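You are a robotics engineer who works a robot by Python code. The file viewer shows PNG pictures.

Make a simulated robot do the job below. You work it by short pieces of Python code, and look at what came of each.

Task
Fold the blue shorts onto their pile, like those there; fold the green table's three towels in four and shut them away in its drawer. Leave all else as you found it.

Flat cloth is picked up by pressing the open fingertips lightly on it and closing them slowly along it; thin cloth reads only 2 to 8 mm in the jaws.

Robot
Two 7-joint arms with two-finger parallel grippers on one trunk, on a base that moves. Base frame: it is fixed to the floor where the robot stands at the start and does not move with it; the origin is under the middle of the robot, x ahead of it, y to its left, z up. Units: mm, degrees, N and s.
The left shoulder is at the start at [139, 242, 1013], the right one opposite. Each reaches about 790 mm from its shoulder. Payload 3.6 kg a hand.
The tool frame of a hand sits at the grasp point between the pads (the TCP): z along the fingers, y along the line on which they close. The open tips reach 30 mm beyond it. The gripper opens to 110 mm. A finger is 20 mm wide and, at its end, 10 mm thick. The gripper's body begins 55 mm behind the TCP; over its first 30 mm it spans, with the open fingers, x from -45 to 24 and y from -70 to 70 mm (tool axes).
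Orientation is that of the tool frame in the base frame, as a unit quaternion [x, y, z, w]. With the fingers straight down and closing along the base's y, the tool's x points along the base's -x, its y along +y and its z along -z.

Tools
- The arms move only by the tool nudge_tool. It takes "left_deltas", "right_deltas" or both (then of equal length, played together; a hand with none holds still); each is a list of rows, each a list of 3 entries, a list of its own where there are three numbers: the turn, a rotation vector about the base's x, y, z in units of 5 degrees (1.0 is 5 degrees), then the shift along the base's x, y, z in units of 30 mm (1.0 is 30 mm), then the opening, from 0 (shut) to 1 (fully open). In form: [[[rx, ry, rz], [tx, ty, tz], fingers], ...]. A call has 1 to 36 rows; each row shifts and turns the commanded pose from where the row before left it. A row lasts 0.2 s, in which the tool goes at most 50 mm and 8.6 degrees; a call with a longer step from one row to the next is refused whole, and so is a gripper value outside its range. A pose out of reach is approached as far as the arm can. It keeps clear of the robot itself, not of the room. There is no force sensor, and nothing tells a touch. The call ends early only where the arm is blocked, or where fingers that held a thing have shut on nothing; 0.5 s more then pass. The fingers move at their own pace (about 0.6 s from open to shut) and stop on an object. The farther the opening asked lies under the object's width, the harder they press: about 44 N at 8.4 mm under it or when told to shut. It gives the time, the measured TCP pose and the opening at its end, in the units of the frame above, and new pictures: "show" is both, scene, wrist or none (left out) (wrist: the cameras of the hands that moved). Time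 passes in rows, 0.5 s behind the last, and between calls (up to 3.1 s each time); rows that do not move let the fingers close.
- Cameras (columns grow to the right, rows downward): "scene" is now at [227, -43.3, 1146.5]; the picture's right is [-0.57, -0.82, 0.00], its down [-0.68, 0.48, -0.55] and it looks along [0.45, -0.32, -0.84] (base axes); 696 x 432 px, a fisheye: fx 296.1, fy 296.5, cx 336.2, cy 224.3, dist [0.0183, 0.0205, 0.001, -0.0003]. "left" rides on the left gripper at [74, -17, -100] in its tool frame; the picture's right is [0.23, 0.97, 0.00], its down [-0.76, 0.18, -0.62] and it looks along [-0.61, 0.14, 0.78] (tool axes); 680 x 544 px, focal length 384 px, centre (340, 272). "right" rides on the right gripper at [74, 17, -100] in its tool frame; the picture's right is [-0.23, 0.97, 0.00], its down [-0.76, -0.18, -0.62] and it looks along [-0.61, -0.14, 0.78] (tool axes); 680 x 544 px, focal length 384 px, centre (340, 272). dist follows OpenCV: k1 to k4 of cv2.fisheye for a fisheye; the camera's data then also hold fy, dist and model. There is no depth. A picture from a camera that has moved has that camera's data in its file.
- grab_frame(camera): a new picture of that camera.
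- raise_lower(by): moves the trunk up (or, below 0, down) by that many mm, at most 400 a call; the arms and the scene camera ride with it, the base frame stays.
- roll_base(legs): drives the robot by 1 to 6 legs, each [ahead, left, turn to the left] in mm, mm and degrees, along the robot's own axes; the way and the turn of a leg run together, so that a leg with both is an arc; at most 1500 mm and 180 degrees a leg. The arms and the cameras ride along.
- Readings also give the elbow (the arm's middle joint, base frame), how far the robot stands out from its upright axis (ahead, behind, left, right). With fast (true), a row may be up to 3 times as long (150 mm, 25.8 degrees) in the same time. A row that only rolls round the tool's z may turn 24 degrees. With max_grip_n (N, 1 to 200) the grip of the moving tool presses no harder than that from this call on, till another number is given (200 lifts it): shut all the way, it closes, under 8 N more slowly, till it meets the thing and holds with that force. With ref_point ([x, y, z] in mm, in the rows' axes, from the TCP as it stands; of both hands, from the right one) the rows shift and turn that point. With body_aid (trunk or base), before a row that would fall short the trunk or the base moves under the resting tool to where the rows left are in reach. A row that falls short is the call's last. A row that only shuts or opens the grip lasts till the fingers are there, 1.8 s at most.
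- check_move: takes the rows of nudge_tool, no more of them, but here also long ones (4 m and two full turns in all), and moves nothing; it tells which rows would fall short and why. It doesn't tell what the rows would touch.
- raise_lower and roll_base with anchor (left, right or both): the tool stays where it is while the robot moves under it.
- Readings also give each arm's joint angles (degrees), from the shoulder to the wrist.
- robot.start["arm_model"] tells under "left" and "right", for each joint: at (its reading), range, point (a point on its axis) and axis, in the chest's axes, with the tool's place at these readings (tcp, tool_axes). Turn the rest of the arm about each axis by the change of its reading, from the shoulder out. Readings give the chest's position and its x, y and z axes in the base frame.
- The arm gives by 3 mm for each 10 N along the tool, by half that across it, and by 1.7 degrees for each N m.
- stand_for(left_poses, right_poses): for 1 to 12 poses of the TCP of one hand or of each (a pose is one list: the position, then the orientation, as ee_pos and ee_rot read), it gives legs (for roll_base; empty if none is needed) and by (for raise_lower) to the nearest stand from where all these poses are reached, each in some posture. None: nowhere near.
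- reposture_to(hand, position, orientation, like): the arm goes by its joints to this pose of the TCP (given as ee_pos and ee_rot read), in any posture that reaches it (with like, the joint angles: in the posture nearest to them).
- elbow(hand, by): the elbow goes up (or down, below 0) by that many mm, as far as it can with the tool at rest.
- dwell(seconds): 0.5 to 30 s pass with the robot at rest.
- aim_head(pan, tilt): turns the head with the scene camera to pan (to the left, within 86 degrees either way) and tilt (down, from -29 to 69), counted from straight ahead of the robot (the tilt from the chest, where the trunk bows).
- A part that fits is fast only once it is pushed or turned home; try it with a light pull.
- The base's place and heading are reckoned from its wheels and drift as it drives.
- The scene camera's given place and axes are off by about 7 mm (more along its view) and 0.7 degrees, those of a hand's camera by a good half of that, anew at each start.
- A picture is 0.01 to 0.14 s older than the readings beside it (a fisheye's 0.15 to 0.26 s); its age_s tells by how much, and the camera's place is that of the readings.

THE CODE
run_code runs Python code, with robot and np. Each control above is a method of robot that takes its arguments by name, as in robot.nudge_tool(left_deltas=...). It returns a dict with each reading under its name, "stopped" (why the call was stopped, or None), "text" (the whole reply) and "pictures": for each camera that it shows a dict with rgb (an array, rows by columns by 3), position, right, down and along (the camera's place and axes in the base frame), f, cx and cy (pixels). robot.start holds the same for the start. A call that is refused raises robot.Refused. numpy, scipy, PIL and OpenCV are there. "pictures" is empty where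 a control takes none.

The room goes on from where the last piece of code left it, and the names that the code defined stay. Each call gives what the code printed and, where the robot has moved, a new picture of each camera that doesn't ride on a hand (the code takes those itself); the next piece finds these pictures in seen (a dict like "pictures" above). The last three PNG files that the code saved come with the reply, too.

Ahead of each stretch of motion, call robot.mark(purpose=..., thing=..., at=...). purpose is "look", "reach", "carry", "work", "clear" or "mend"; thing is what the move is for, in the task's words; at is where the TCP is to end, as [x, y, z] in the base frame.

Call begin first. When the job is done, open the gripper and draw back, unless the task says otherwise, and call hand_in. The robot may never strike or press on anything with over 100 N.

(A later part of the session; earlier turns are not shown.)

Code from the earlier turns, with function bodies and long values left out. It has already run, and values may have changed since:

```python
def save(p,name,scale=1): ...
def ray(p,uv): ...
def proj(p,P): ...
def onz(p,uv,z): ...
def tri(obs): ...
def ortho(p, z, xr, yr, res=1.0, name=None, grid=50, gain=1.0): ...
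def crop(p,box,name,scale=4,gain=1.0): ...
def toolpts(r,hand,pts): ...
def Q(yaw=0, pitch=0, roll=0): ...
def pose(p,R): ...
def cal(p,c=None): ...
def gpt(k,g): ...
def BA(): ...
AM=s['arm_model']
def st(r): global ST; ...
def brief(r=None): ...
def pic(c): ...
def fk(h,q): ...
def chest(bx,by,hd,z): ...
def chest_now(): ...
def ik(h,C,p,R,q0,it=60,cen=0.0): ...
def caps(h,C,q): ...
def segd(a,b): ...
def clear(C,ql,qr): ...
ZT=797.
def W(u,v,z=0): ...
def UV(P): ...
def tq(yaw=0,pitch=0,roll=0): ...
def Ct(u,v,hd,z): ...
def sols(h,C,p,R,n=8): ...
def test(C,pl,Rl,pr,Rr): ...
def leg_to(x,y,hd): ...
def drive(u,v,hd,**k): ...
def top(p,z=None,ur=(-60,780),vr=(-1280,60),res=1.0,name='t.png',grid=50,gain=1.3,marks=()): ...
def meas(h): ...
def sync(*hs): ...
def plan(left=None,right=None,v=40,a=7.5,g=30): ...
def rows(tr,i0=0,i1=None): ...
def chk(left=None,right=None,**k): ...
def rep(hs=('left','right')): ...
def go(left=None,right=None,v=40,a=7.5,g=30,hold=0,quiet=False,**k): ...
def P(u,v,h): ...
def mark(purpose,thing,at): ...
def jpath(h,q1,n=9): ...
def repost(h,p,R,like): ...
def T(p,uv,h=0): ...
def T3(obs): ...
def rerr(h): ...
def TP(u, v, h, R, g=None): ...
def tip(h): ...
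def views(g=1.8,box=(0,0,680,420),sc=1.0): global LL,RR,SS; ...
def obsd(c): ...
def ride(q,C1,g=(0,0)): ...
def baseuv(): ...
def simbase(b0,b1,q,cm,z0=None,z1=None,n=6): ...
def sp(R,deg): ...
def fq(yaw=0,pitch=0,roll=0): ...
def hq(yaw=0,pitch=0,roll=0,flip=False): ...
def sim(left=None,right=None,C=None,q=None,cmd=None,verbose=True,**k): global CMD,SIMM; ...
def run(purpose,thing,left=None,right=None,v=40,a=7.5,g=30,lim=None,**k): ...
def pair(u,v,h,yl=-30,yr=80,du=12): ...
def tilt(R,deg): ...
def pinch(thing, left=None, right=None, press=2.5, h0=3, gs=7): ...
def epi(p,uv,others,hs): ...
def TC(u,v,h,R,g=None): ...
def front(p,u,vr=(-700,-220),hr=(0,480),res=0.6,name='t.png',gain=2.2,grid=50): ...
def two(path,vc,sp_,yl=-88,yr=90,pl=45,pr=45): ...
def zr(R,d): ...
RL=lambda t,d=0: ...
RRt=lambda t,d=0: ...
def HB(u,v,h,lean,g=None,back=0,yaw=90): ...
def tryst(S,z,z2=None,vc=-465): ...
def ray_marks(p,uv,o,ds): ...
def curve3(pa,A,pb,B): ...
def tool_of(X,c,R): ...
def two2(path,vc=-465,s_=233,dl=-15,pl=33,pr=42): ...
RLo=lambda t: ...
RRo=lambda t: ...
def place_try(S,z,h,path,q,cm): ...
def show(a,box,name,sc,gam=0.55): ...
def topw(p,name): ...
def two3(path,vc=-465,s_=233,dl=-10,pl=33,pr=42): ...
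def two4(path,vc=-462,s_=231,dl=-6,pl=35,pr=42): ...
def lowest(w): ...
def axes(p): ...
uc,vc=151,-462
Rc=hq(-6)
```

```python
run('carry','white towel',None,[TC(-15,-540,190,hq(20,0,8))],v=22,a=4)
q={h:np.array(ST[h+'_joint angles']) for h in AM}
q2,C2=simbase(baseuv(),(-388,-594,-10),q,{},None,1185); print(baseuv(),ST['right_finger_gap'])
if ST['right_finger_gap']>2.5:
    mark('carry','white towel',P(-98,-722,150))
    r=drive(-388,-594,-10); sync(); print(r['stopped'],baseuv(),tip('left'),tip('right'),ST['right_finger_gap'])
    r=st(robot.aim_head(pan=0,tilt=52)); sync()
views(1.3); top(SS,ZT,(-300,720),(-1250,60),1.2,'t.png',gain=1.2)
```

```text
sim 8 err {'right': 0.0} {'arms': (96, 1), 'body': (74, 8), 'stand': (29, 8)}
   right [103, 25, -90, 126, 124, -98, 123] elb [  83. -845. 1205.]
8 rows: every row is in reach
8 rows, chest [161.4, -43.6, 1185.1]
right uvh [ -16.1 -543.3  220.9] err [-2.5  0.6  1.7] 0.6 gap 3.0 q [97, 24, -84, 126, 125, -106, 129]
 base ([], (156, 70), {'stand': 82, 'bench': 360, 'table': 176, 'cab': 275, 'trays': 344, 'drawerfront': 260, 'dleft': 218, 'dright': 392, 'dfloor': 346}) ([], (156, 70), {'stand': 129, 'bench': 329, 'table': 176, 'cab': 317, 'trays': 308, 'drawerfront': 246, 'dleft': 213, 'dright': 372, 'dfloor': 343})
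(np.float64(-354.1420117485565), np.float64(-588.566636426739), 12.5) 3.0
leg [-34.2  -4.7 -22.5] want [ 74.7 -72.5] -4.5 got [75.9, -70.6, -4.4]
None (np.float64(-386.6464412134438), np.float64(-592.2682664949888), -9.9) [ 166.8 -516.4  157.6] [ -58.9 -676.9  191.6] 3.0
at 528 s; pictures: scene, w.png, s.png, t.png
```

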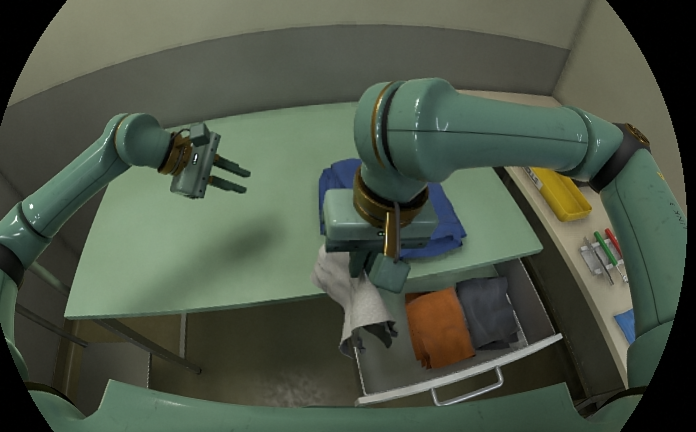

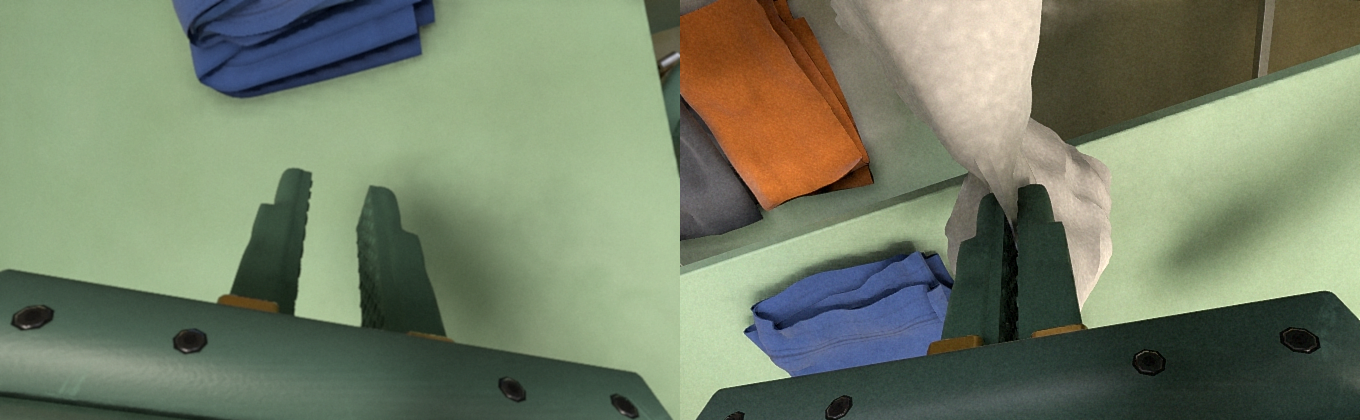

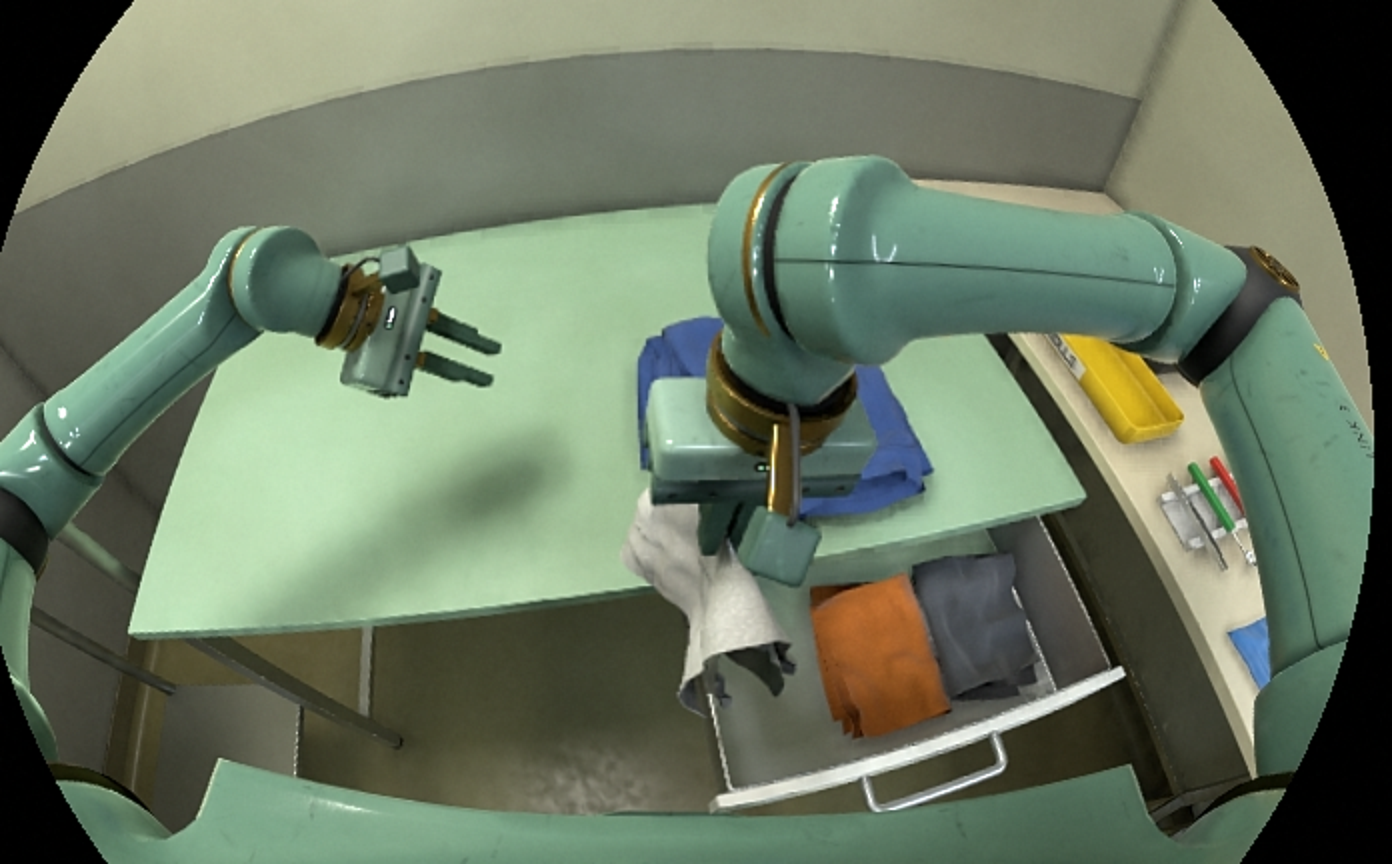

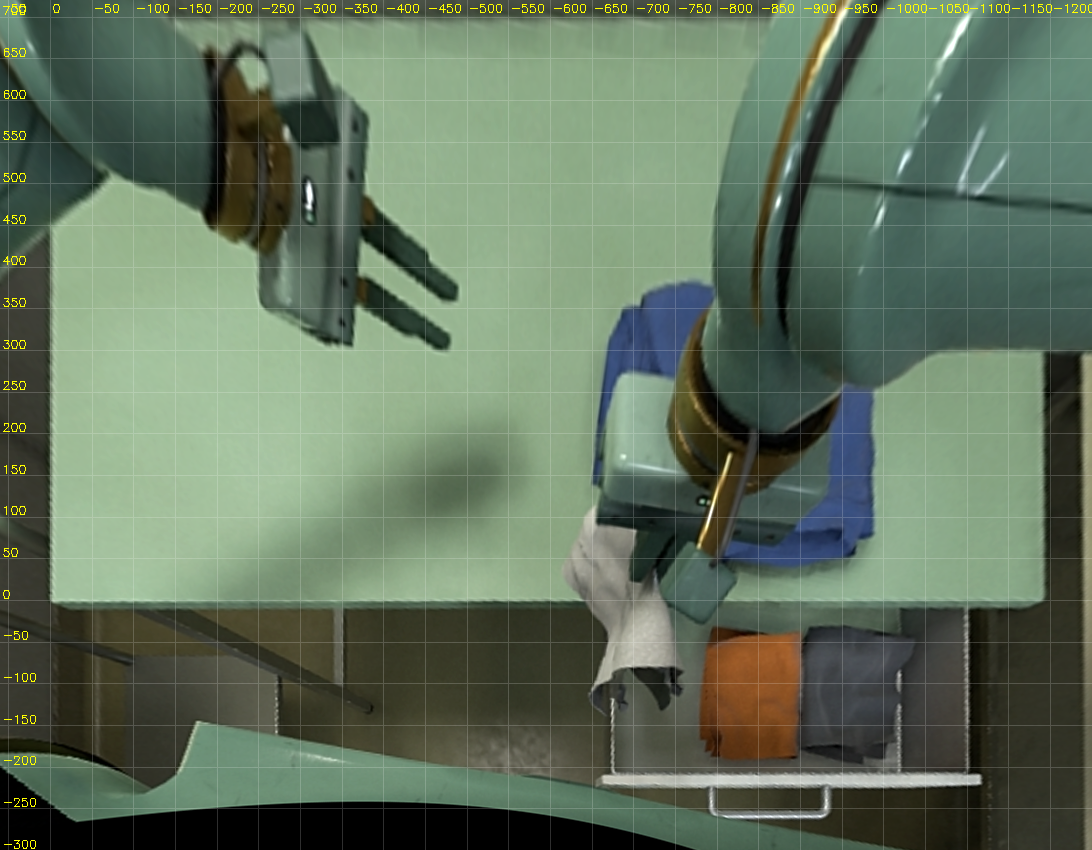

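```python
for h in (60,80): print(h,T(SS,[(342,350),(349,356),(363,353),(389,346),(396,335),(313,280)],h).tolist())
print(T(RR,[(430,170),(428,250),(402,320),(350,118)],80).tolist())
print(T3([(SS,(312,278)),(RR,(428,168))]))
print('wall',T(SS,[(353,340),(363,392)],-25),'orange',T(SS,[(406,294),(406,315),(413,345),(422,366)],-131).tolist())
crop(SS,(290,220,440,380),'s.png',6,1.4); top(SS,ZT-130,(-230,50),(-1140,-640),0.45,'t.png',gain=1.6)
```

```text
60 [[-132.4, -646.7], [-144.2, -655.8], [-143.5, -678.7], [-140.6, -722.5], [-124.8, -738.5], [1.0, -618.5]]
80 [[-136.9, -645.4], [-148.2, -654.1], [-147.5, -676.0], [-144.8, -718.0], [-129.7, -733.4], [-9.1, -618.4]]
[[-7.3, -610.8], [57.9, -621.3], [124.8, -654.6], [-57.0, -654.4]]
(array([ -18.1, -617.2,  101.7]), [1.7, 1.7])
wall [[ -97.4 -676.4]
 [-199.  -675. ]] orange [[18.0, -840.2], [-35.5, -824.6], [-111.1, -820.8], [-164.1, -827.9]]
at 528 s; pictures: s.png, t.png
```

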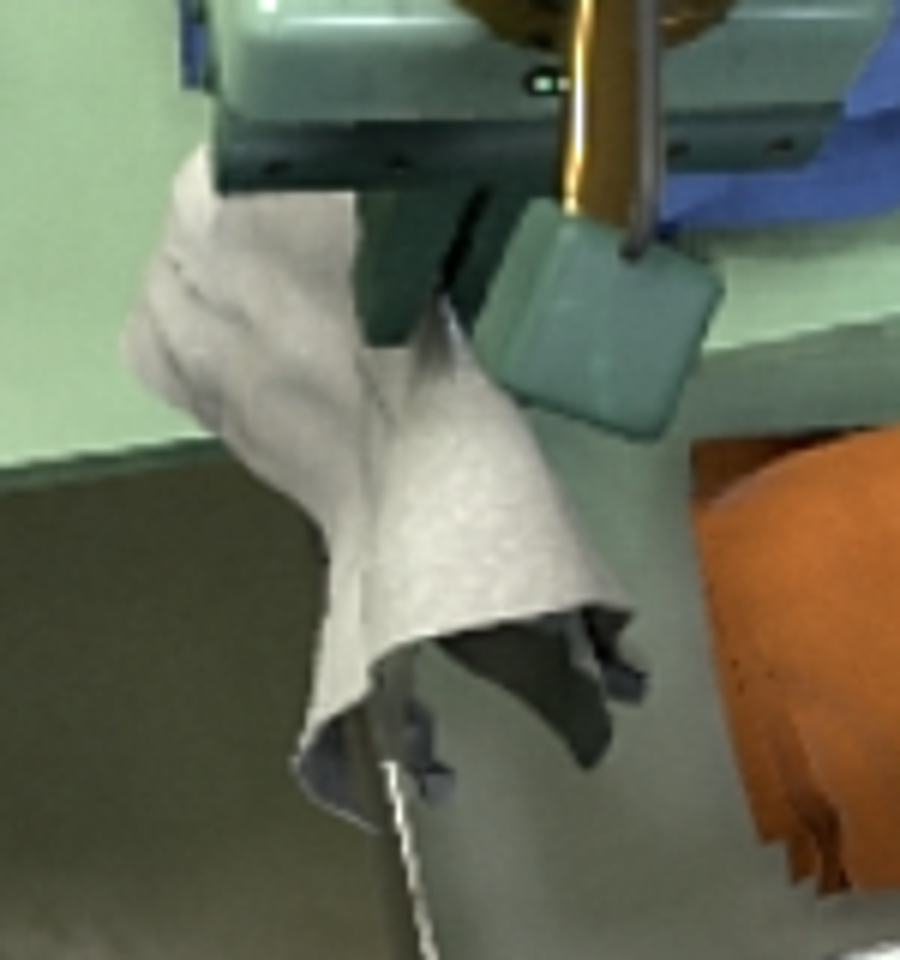

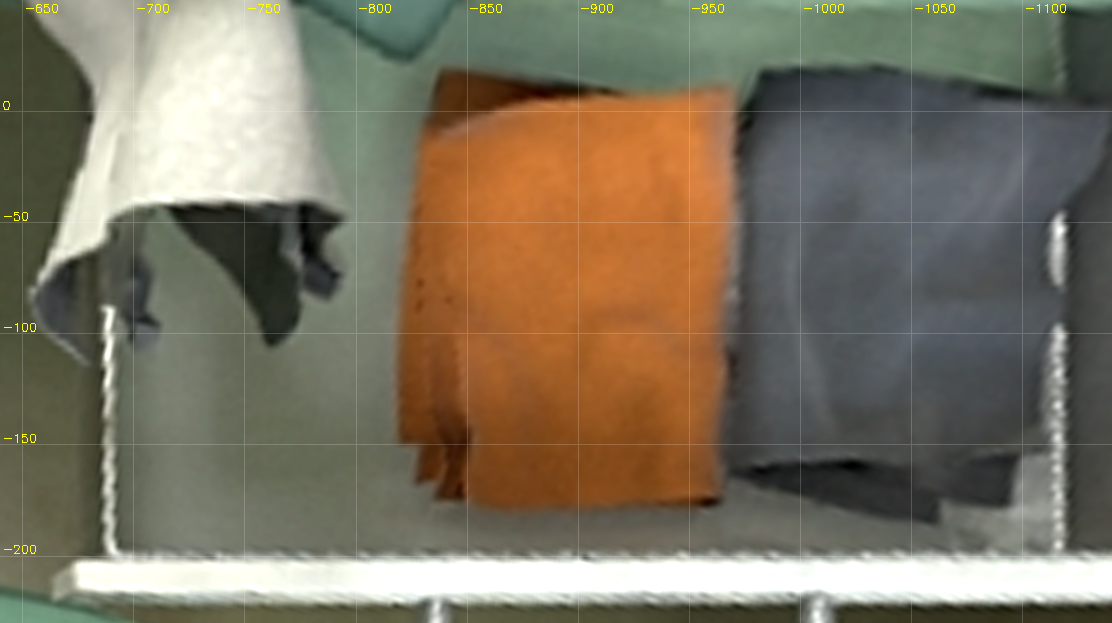

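```python
wr=[TC(-98,-752,140,hq(0,0,11)),TC(-98,-756,50,hq(0,0,17)),TC(-96,-774,0,hq(0,0,32)),TC(-93,-805,-25,hq(0,0,37))]
run('carry','white towel',None,wr,v=[22,22,16,14],a=5)
print(ST['right_finger_gap']); views(1.2); crop(SS,(320,250,520,410),'s.png',6,1.5)
```

```text
sim 16 err {'right': 0.0} {'body': (67, 2), 'table': (53, 16), 'drawerfront': (74, 16), 'dleft': (85, 12)}
   right [50, 63, -81, 117, 102, -54, 45] elb [ -286. -1121.  1059.]
16 rows: every row is in reach
16 rows, chest [131.2, -73.5, 1184.7]
right uvh [ -92.8 -823.6   -0.8] err [ 0.2 -0.8  0.6] 0.4 gap 3.0 q [45, 62, -74, 117, 101, -57, 46]
3.0
at 532 s; pictures: scene, w.png, s.png
```

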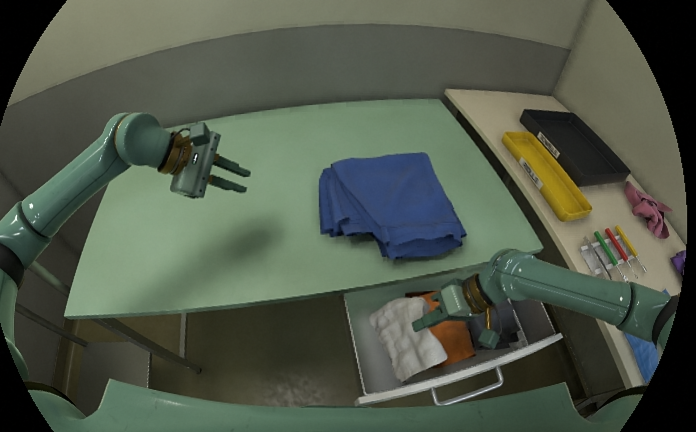

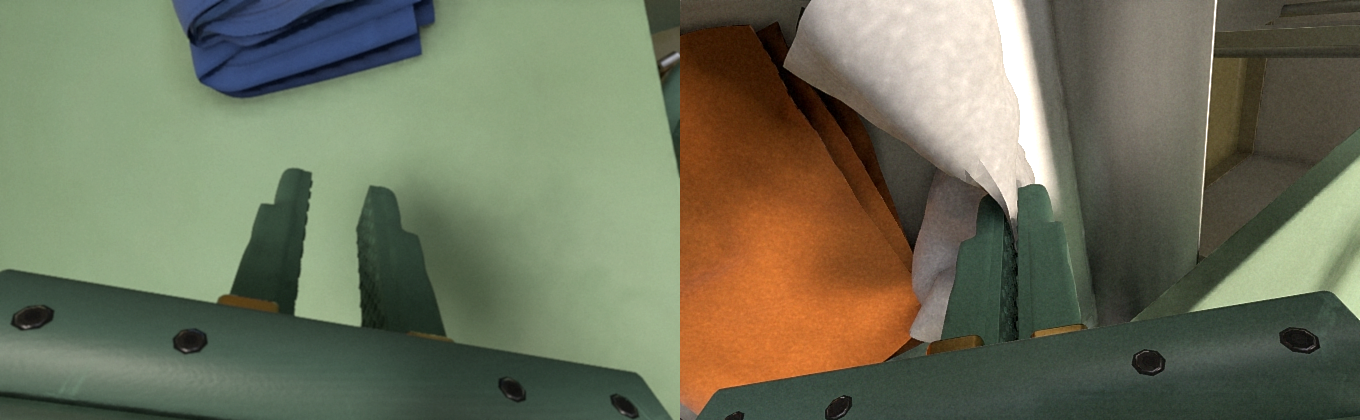

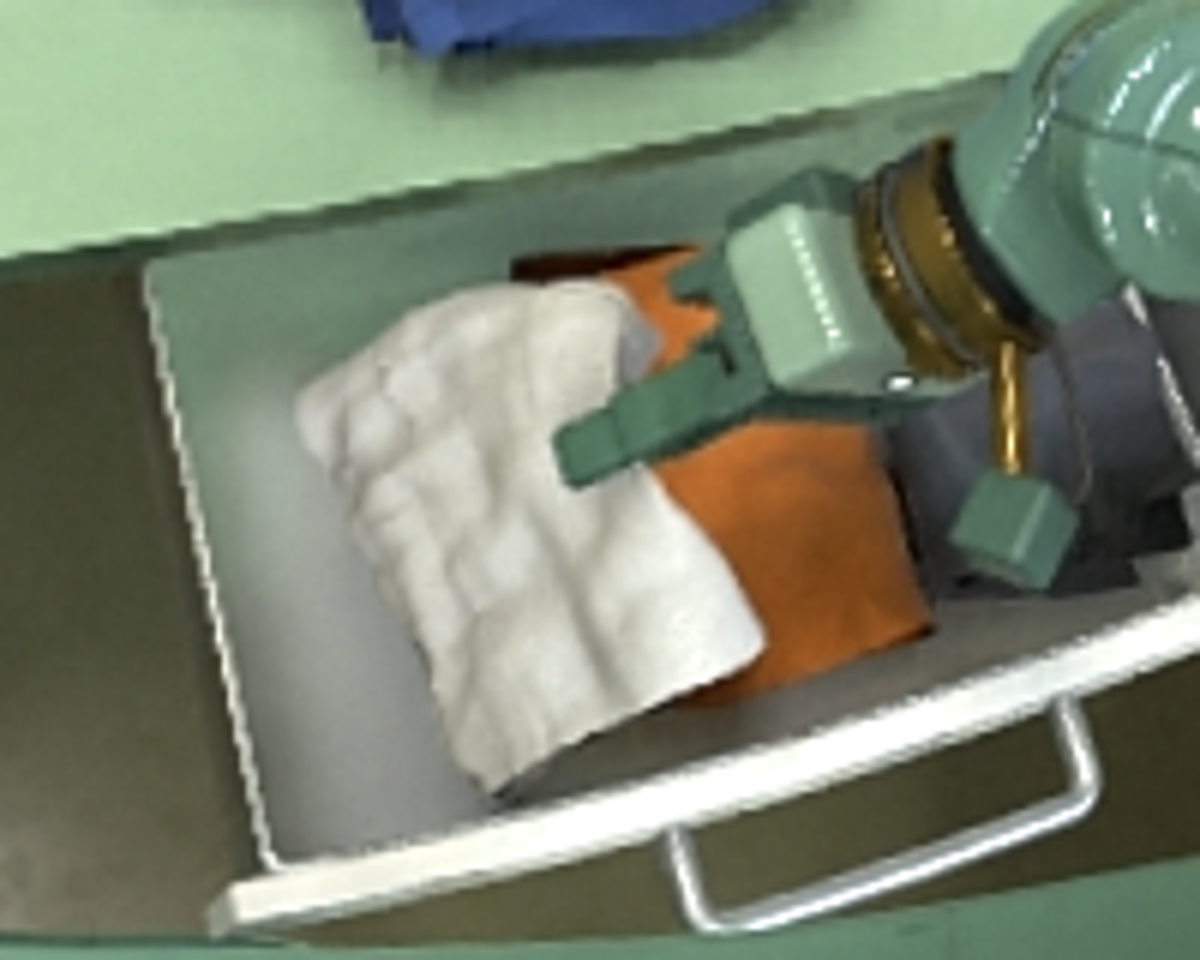

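```python
print(T(RR,[(255,170),(235,255),(232,335),(125,10)],-130).tolist(),T(SS,[(402,383),(370,318)],-125).tolist())
wr=[TC(-88,-845,-44,hq(0,0,40)),TC(-85,-866,-66,hq(0,0,42))]
run('carry','white towel',None,wr,v=[15,13],a=5)
print(ST['right_finger_gap']); views(1.2); crop(SS,(340,260,500,400),'s.png',7,1.5)
```

```text
[[-82.0, -793.6], [-38.4, -827.2], [15.7, -854.2], [-171.0, -822.0]] [[-191.0, -772.1], [-27.2, -736.6]]
sim 6 err {'right': 0.0} {'table': (39, 6), 'drawerfront': (33, 6), 'dleft': (114, 0), 'dright': (113, 6), 'dfloor': (79, 6)}
   right [38, 63, -69, 100, 121, -58, 17] elb [ -310. -1118.  1042.]
6 rows: every row is in reach
6 rows, chest [131.3, -73.5, 1184.7]
right uvh [ -85.3 -886.3  -43.8] err [-0.3 -0.6  0.3] 0.2 gap 3.0 q [39, 63, -70, 101, 121, -57, 17]
3.0
at 534 s; pictures: scene, w.png, s.png
```

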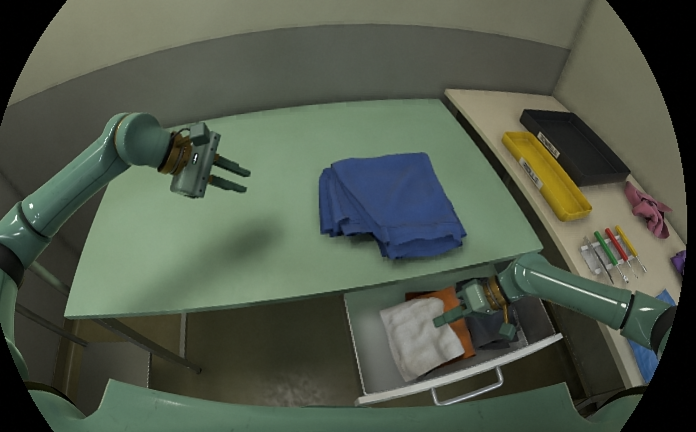

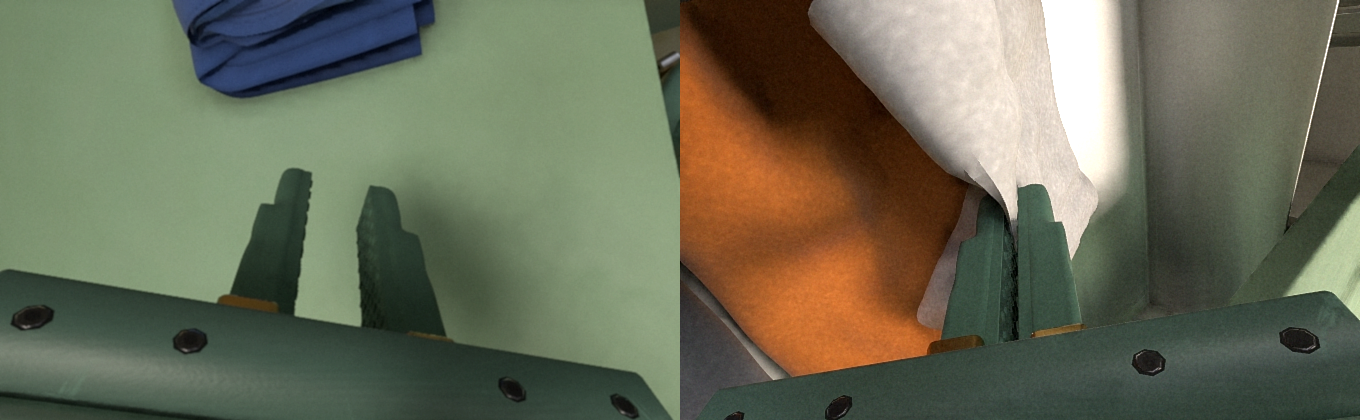

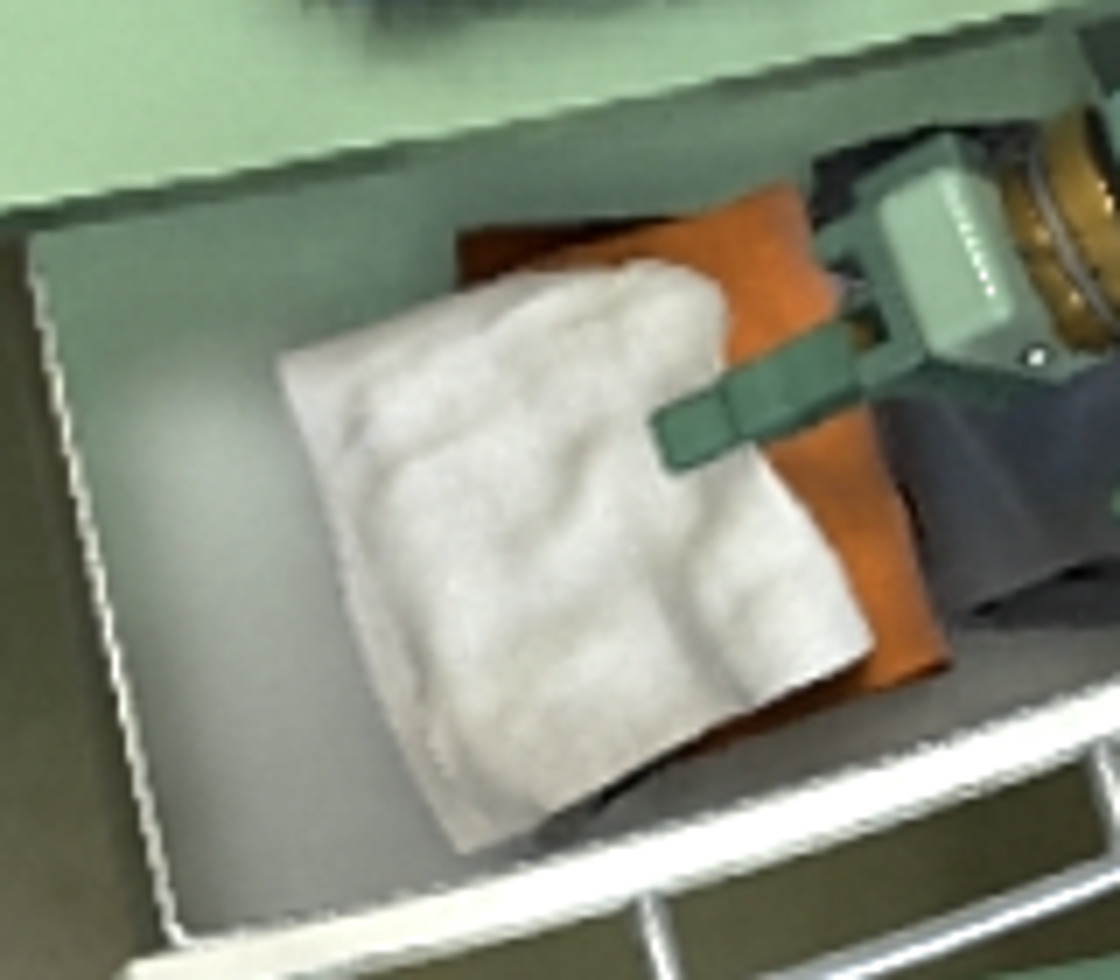

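```python
print(T(SS,[(379.5,311.5),(406.5,382),(391,350)],-128).tolist())
wr=[TC(-82,-862,-88,hq(0,0,42)),TC(-79,-825,-98,hq(0,0,42))]
run('carry','white towel',None,wr,v=[10,11],a=5)
print(ST['right_finger_gap'],tip('right')); views(1.0); crop(SS,(340,260,500,400),'s.png',7,1.4); top(SS,ZT-125,(-230,50),(-1000,-660),0.35,'t.png',gain=1.3)
```

```text
[[-14.7, -763.1], [-191.0, -783.1], [-111.7, -766.9]]
sim 6 err {'right': 0.0} {'bench': (118, 2), 'table': (31, 6), 'drawerfront': (12, 5), 'dright': (102, 2), 'dfloor': (47, 6)}
   right [36, 55, -69, 97, 113, -55, 21] elb [ -296. -1096.  1008.]
6 rows: every row is in reach
6 rows, chest [131.1, -73.6, 1184.7]
right uvh [ -79.7 -844.7  -75.9] err [-0.7 -0.   0.2] 0.2 gap 3.0 q [38, 56, -72, 97, 114, -53, 20]
3.0 [ -79.7 -825.1  -97.9]
at 535 s; pictures: scene, w.png, s.png, t.png
```

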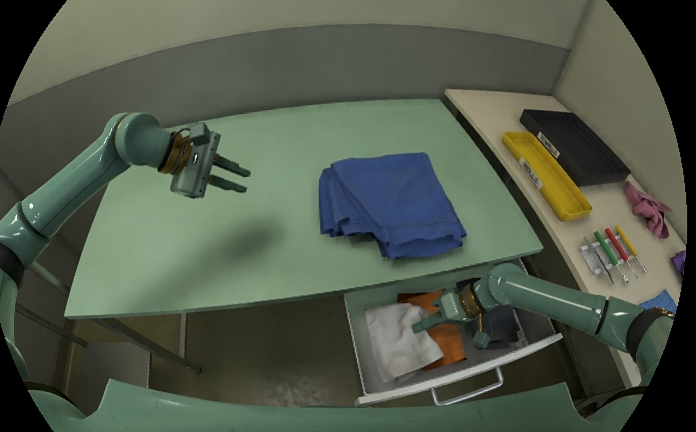

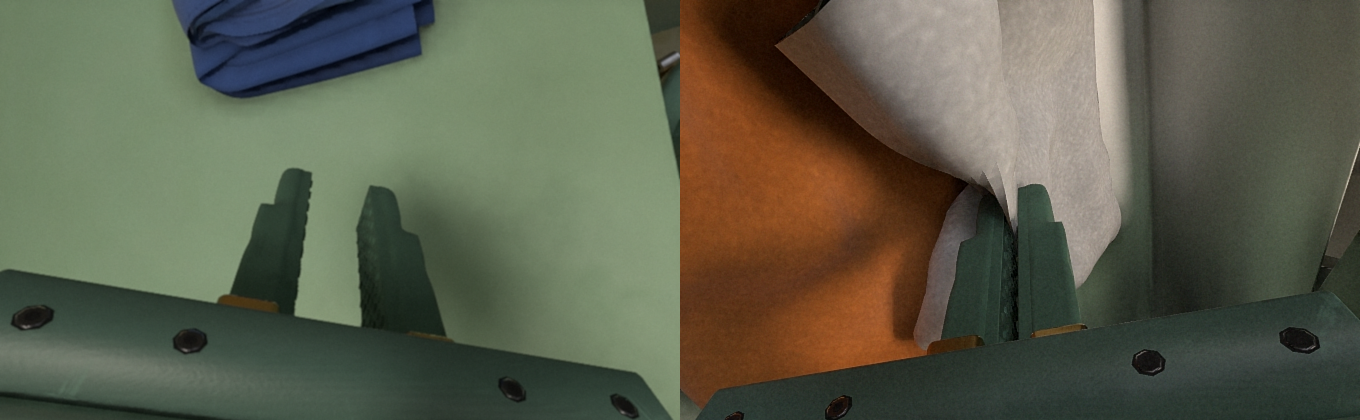

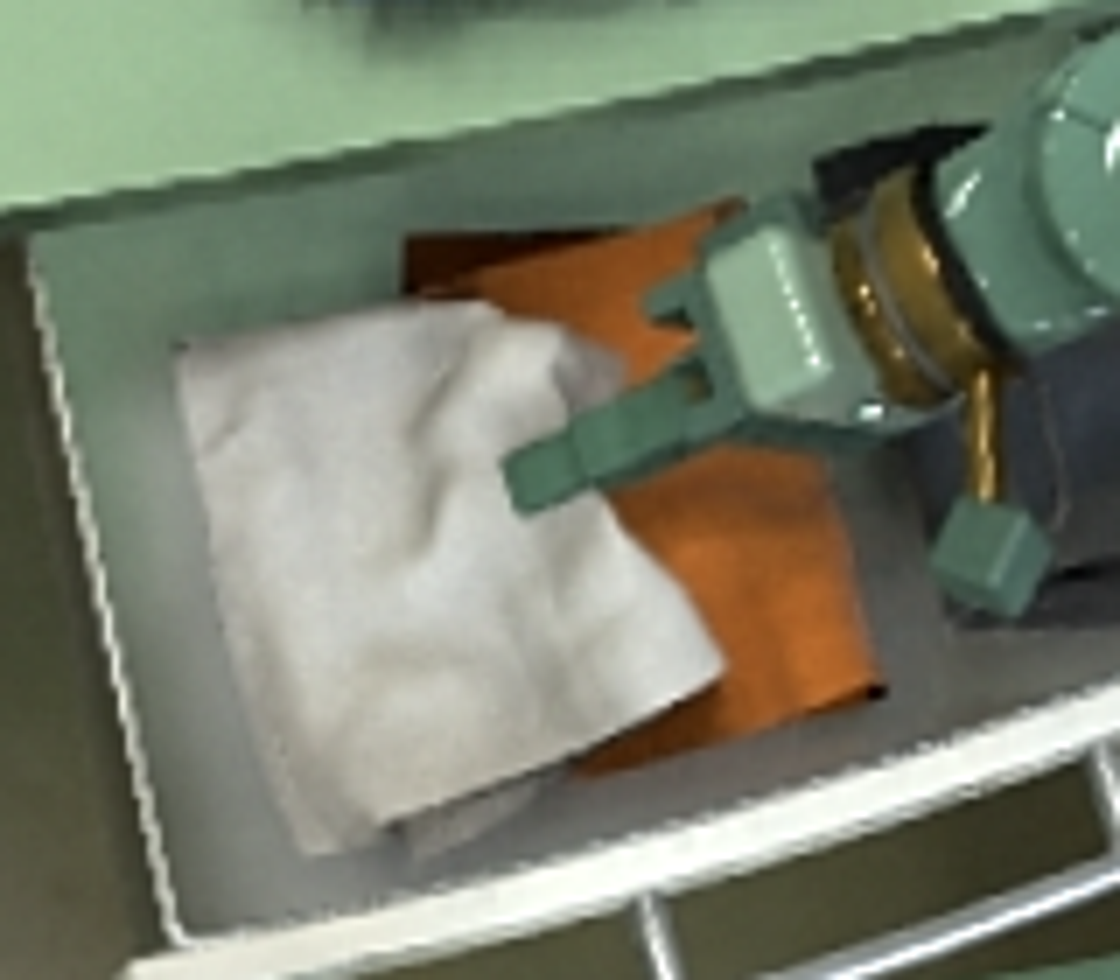

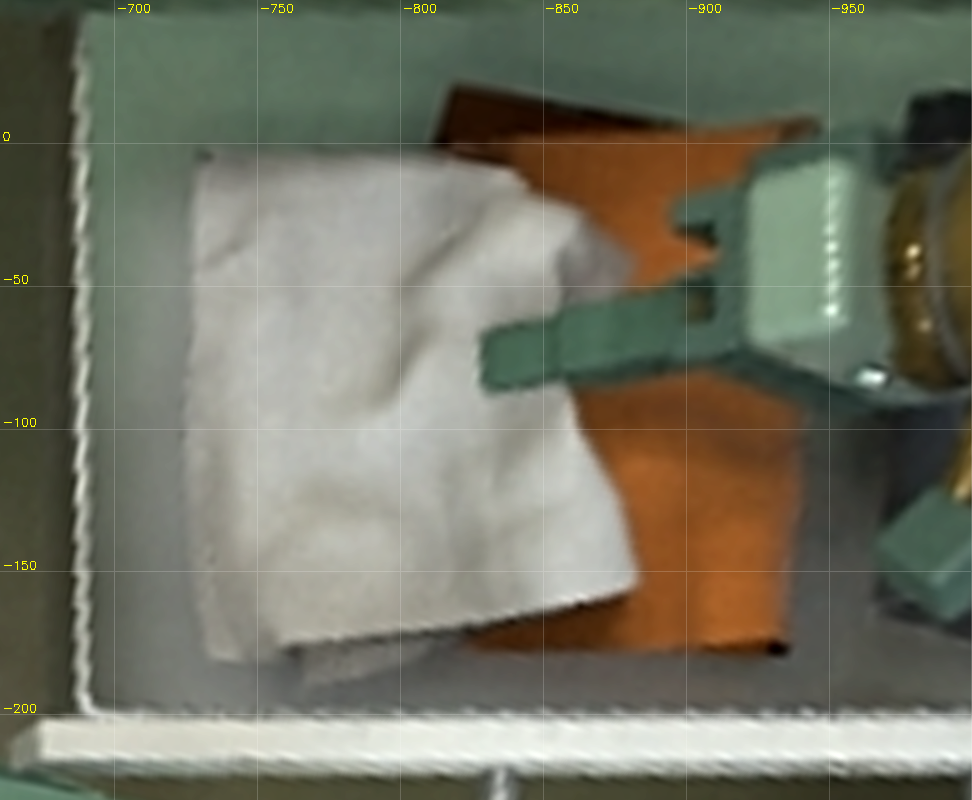

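```python
wr=[TC(-77,-815,-84,hq(0,0,42)),TC(-73,-780,-84,hq(0,0,42))]
run('carry','white towel',None,wr,v=[10,12],a=5)
print(ST['right_finger_gap'],tip('right')); views(1.0); crop(SS,(340,260,500,400),'s.png',7,1.4); top(SS,ZT-125,(-230,50),(-1000,-660),0.35,'t.png',gain=1.3)
```

```text
sim 5 err {'right': 0.0} {'table': (25, 5), 'drawerfront': (12, 0), 'dleft': (90, 5), 'dfloor': (47, 0)}
   right [39, 52, -73, 102, 106, -53, 32] elb [ -279. -1087.  1002.]
5 rows: every row is in reach
5 rows, chest [131.2, -73.4, 1184.7]
right uvh [ -73.5 -799.8  -62. ] err [-0.5 -0.1  0.1] 0.2 gap 3.0 q [41, 52, -75, 102, 106, -52, 32]
3.0 [ -73.5 -780.1  -84. ]
at 537 s; pictures: scene, w.png, s.png, t.png
```

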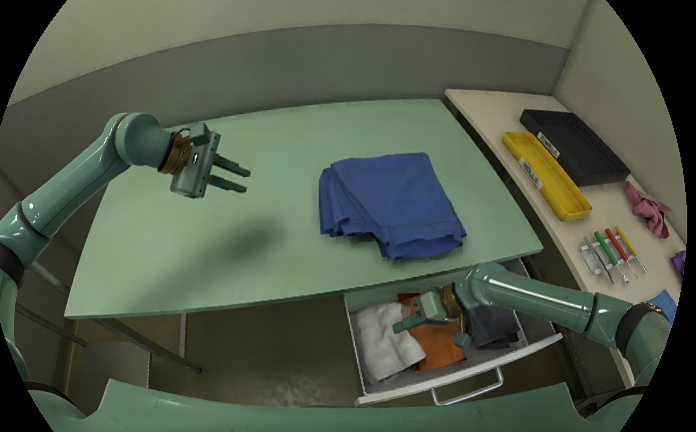

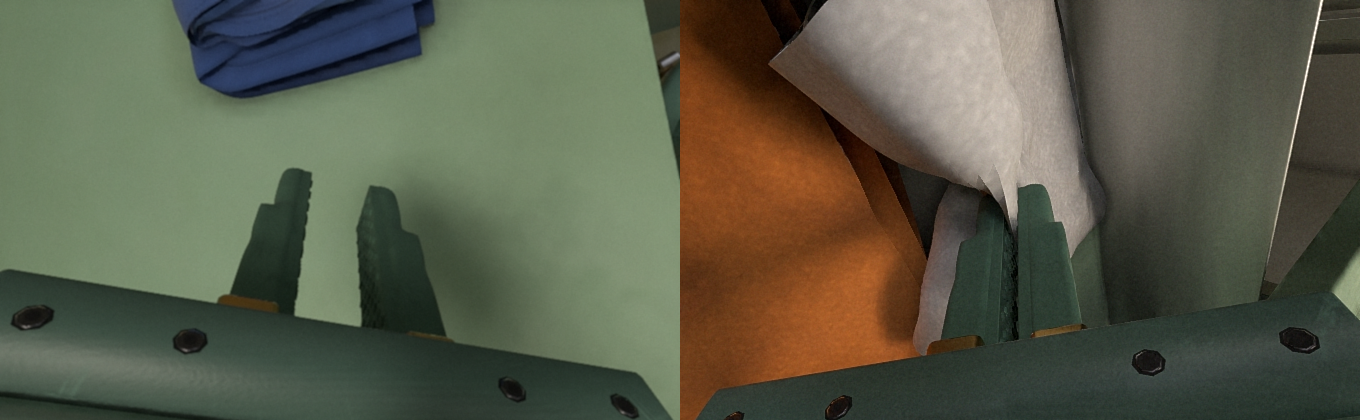

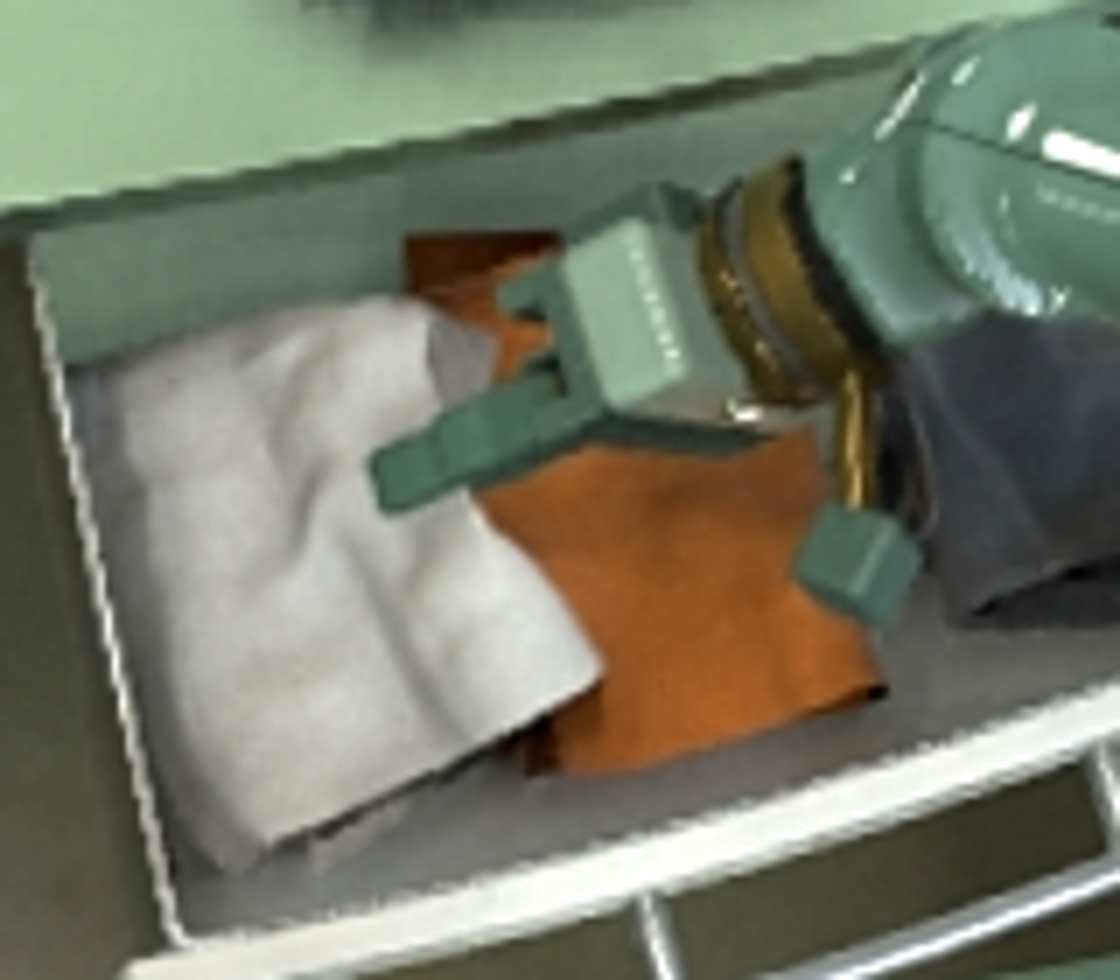

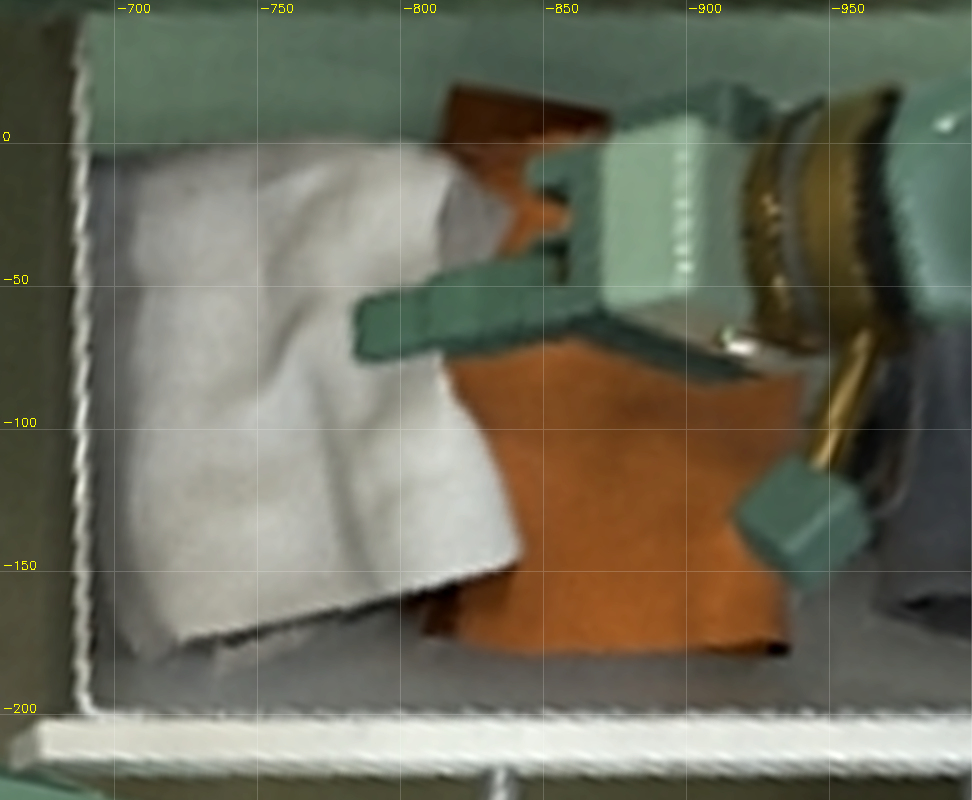

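```python
wr=[TC(-73,-785,-113,hq(1,0,41))]
run('carry','white towel',None,wr,v=[8],a=5)
print(ST['right_finger_gap'],tip('right'),rerr('right')); views(1.0); crop(SS,(340,260,500,400),'s.png',7,1.4); top(SS,ZT-125,(-230,50),(-1000,-660),0.35,'t.png',gain=1.3)
```

```text
sim 4 err {'right': 0.0} {'table': (23, 4), 'drawerfront': (13, 4), 'dleft': (90, 0), 'dfloor': (32, 4)}
   right [38, 49, -73, 96, 106, -53, 27] elb [ -275. -1077.   991.]
4 rows: every row is in reach
4 rows, chest [131.1, -73.5, 1184.8]
right uvh [ -73.2 -803.9  -91. ] err [-0.5  0.5 -0.3] 0.3 gap 3.0 q [39, 50, -75, 96, 106, -52, 26]
3.0 [ -73.4 -784.5 -113.3] [ 0.03 -0.3  -0.13]
at 538 s; pictures: scene, w.png, s.png, t.png
```

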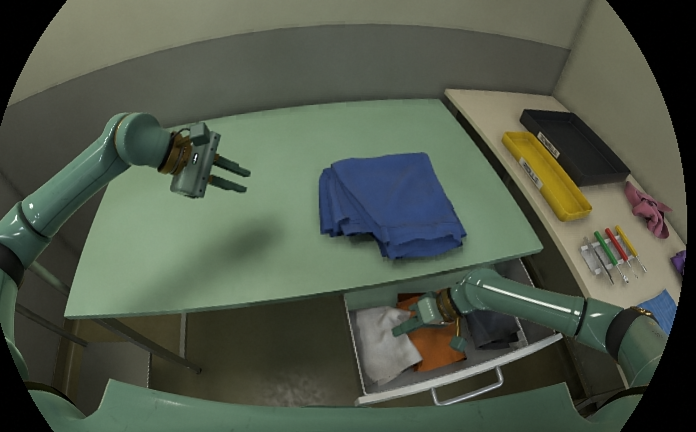

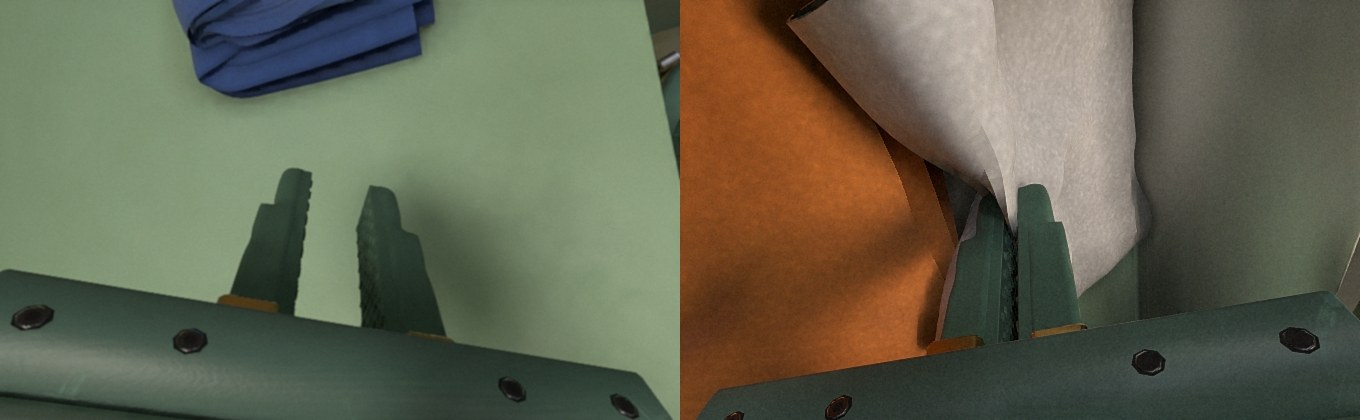

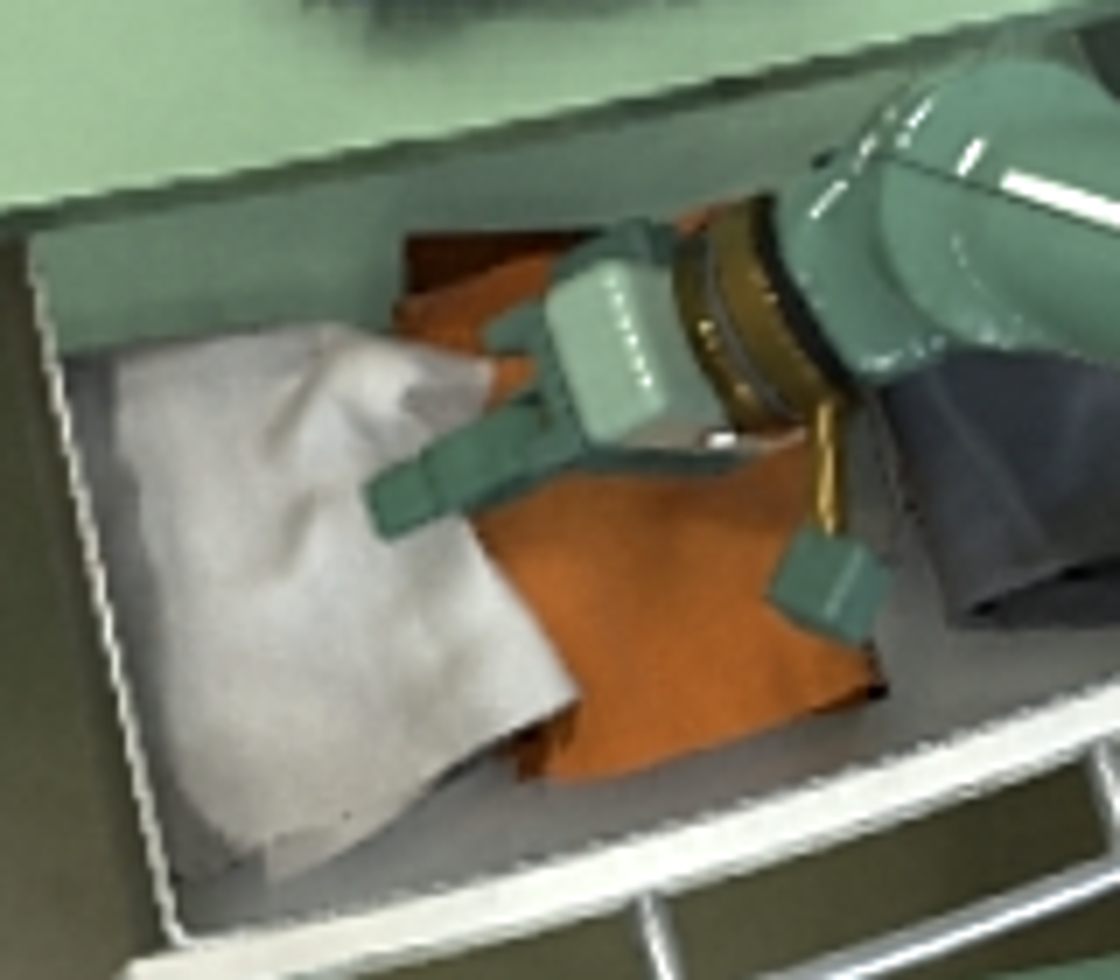

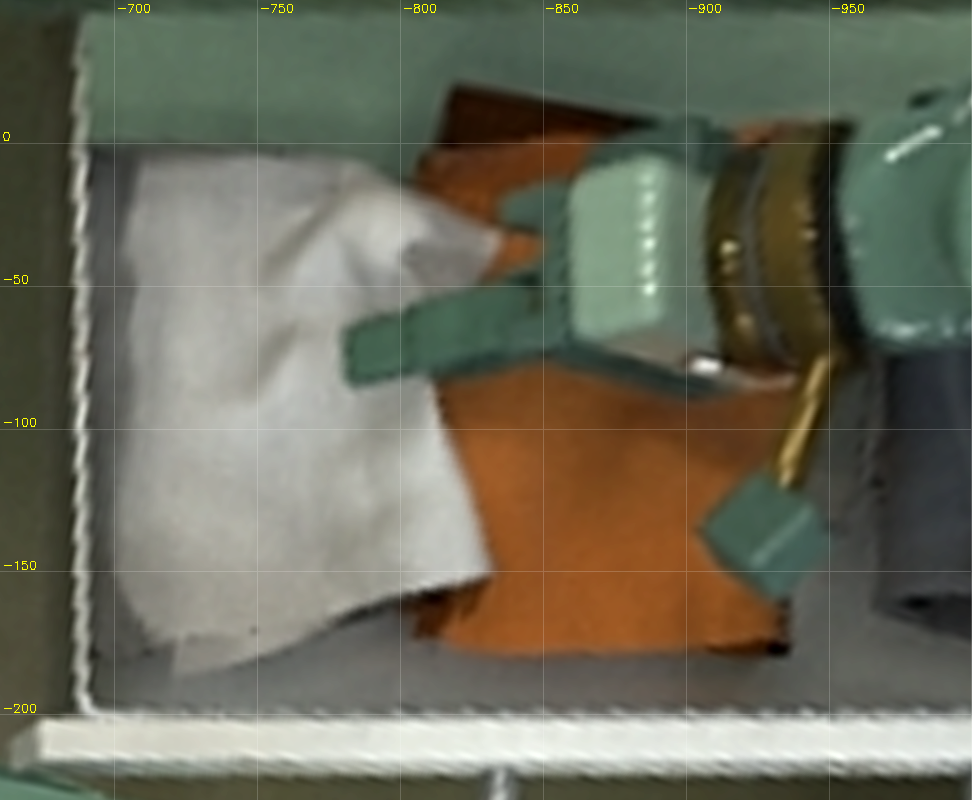

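```python
wr=[TC(-73,-787,-109,hq(1,0,41),20),TC(-76,-820,-70,hq(1,0,39),22),TC(-125,-815,15,hq(0,-14,18),24)]
run('clear','white towel',None,wr,v=[10,16,30],g=[10,30,30])
views(1.0); crop(SS,(340,260,560,400),'s.png',6,1.5); top(RR,ZT-122,(-230,50),(-1000,-660),0.35,'t.png',gain=1.2); crop(RR,(0,0,680,400),'w.png',2,1.3)
```

```text
sim 9 err {'right': 0.0} {'table': (23, 0), 'drawerfront': (13, 0), 'dleft': (95, 0), 'dfloor': (32, 0)}
   right [61, 57, -82, 125, 109, -90, 79] elb [ -241. -1110.  1067.]
9 rows: every row is in reach
9 rows, chest [131.1, -73.6, 1184.7]
right uvh [-118.7 -824.2   42.4] err [-0.9 -0.4  0.2] 0.5 gap 23.0 q [63, 57, -84, 125, 108, -89, 79]
at 540 s; pictures: scene, s.png, t.png, w.png
```

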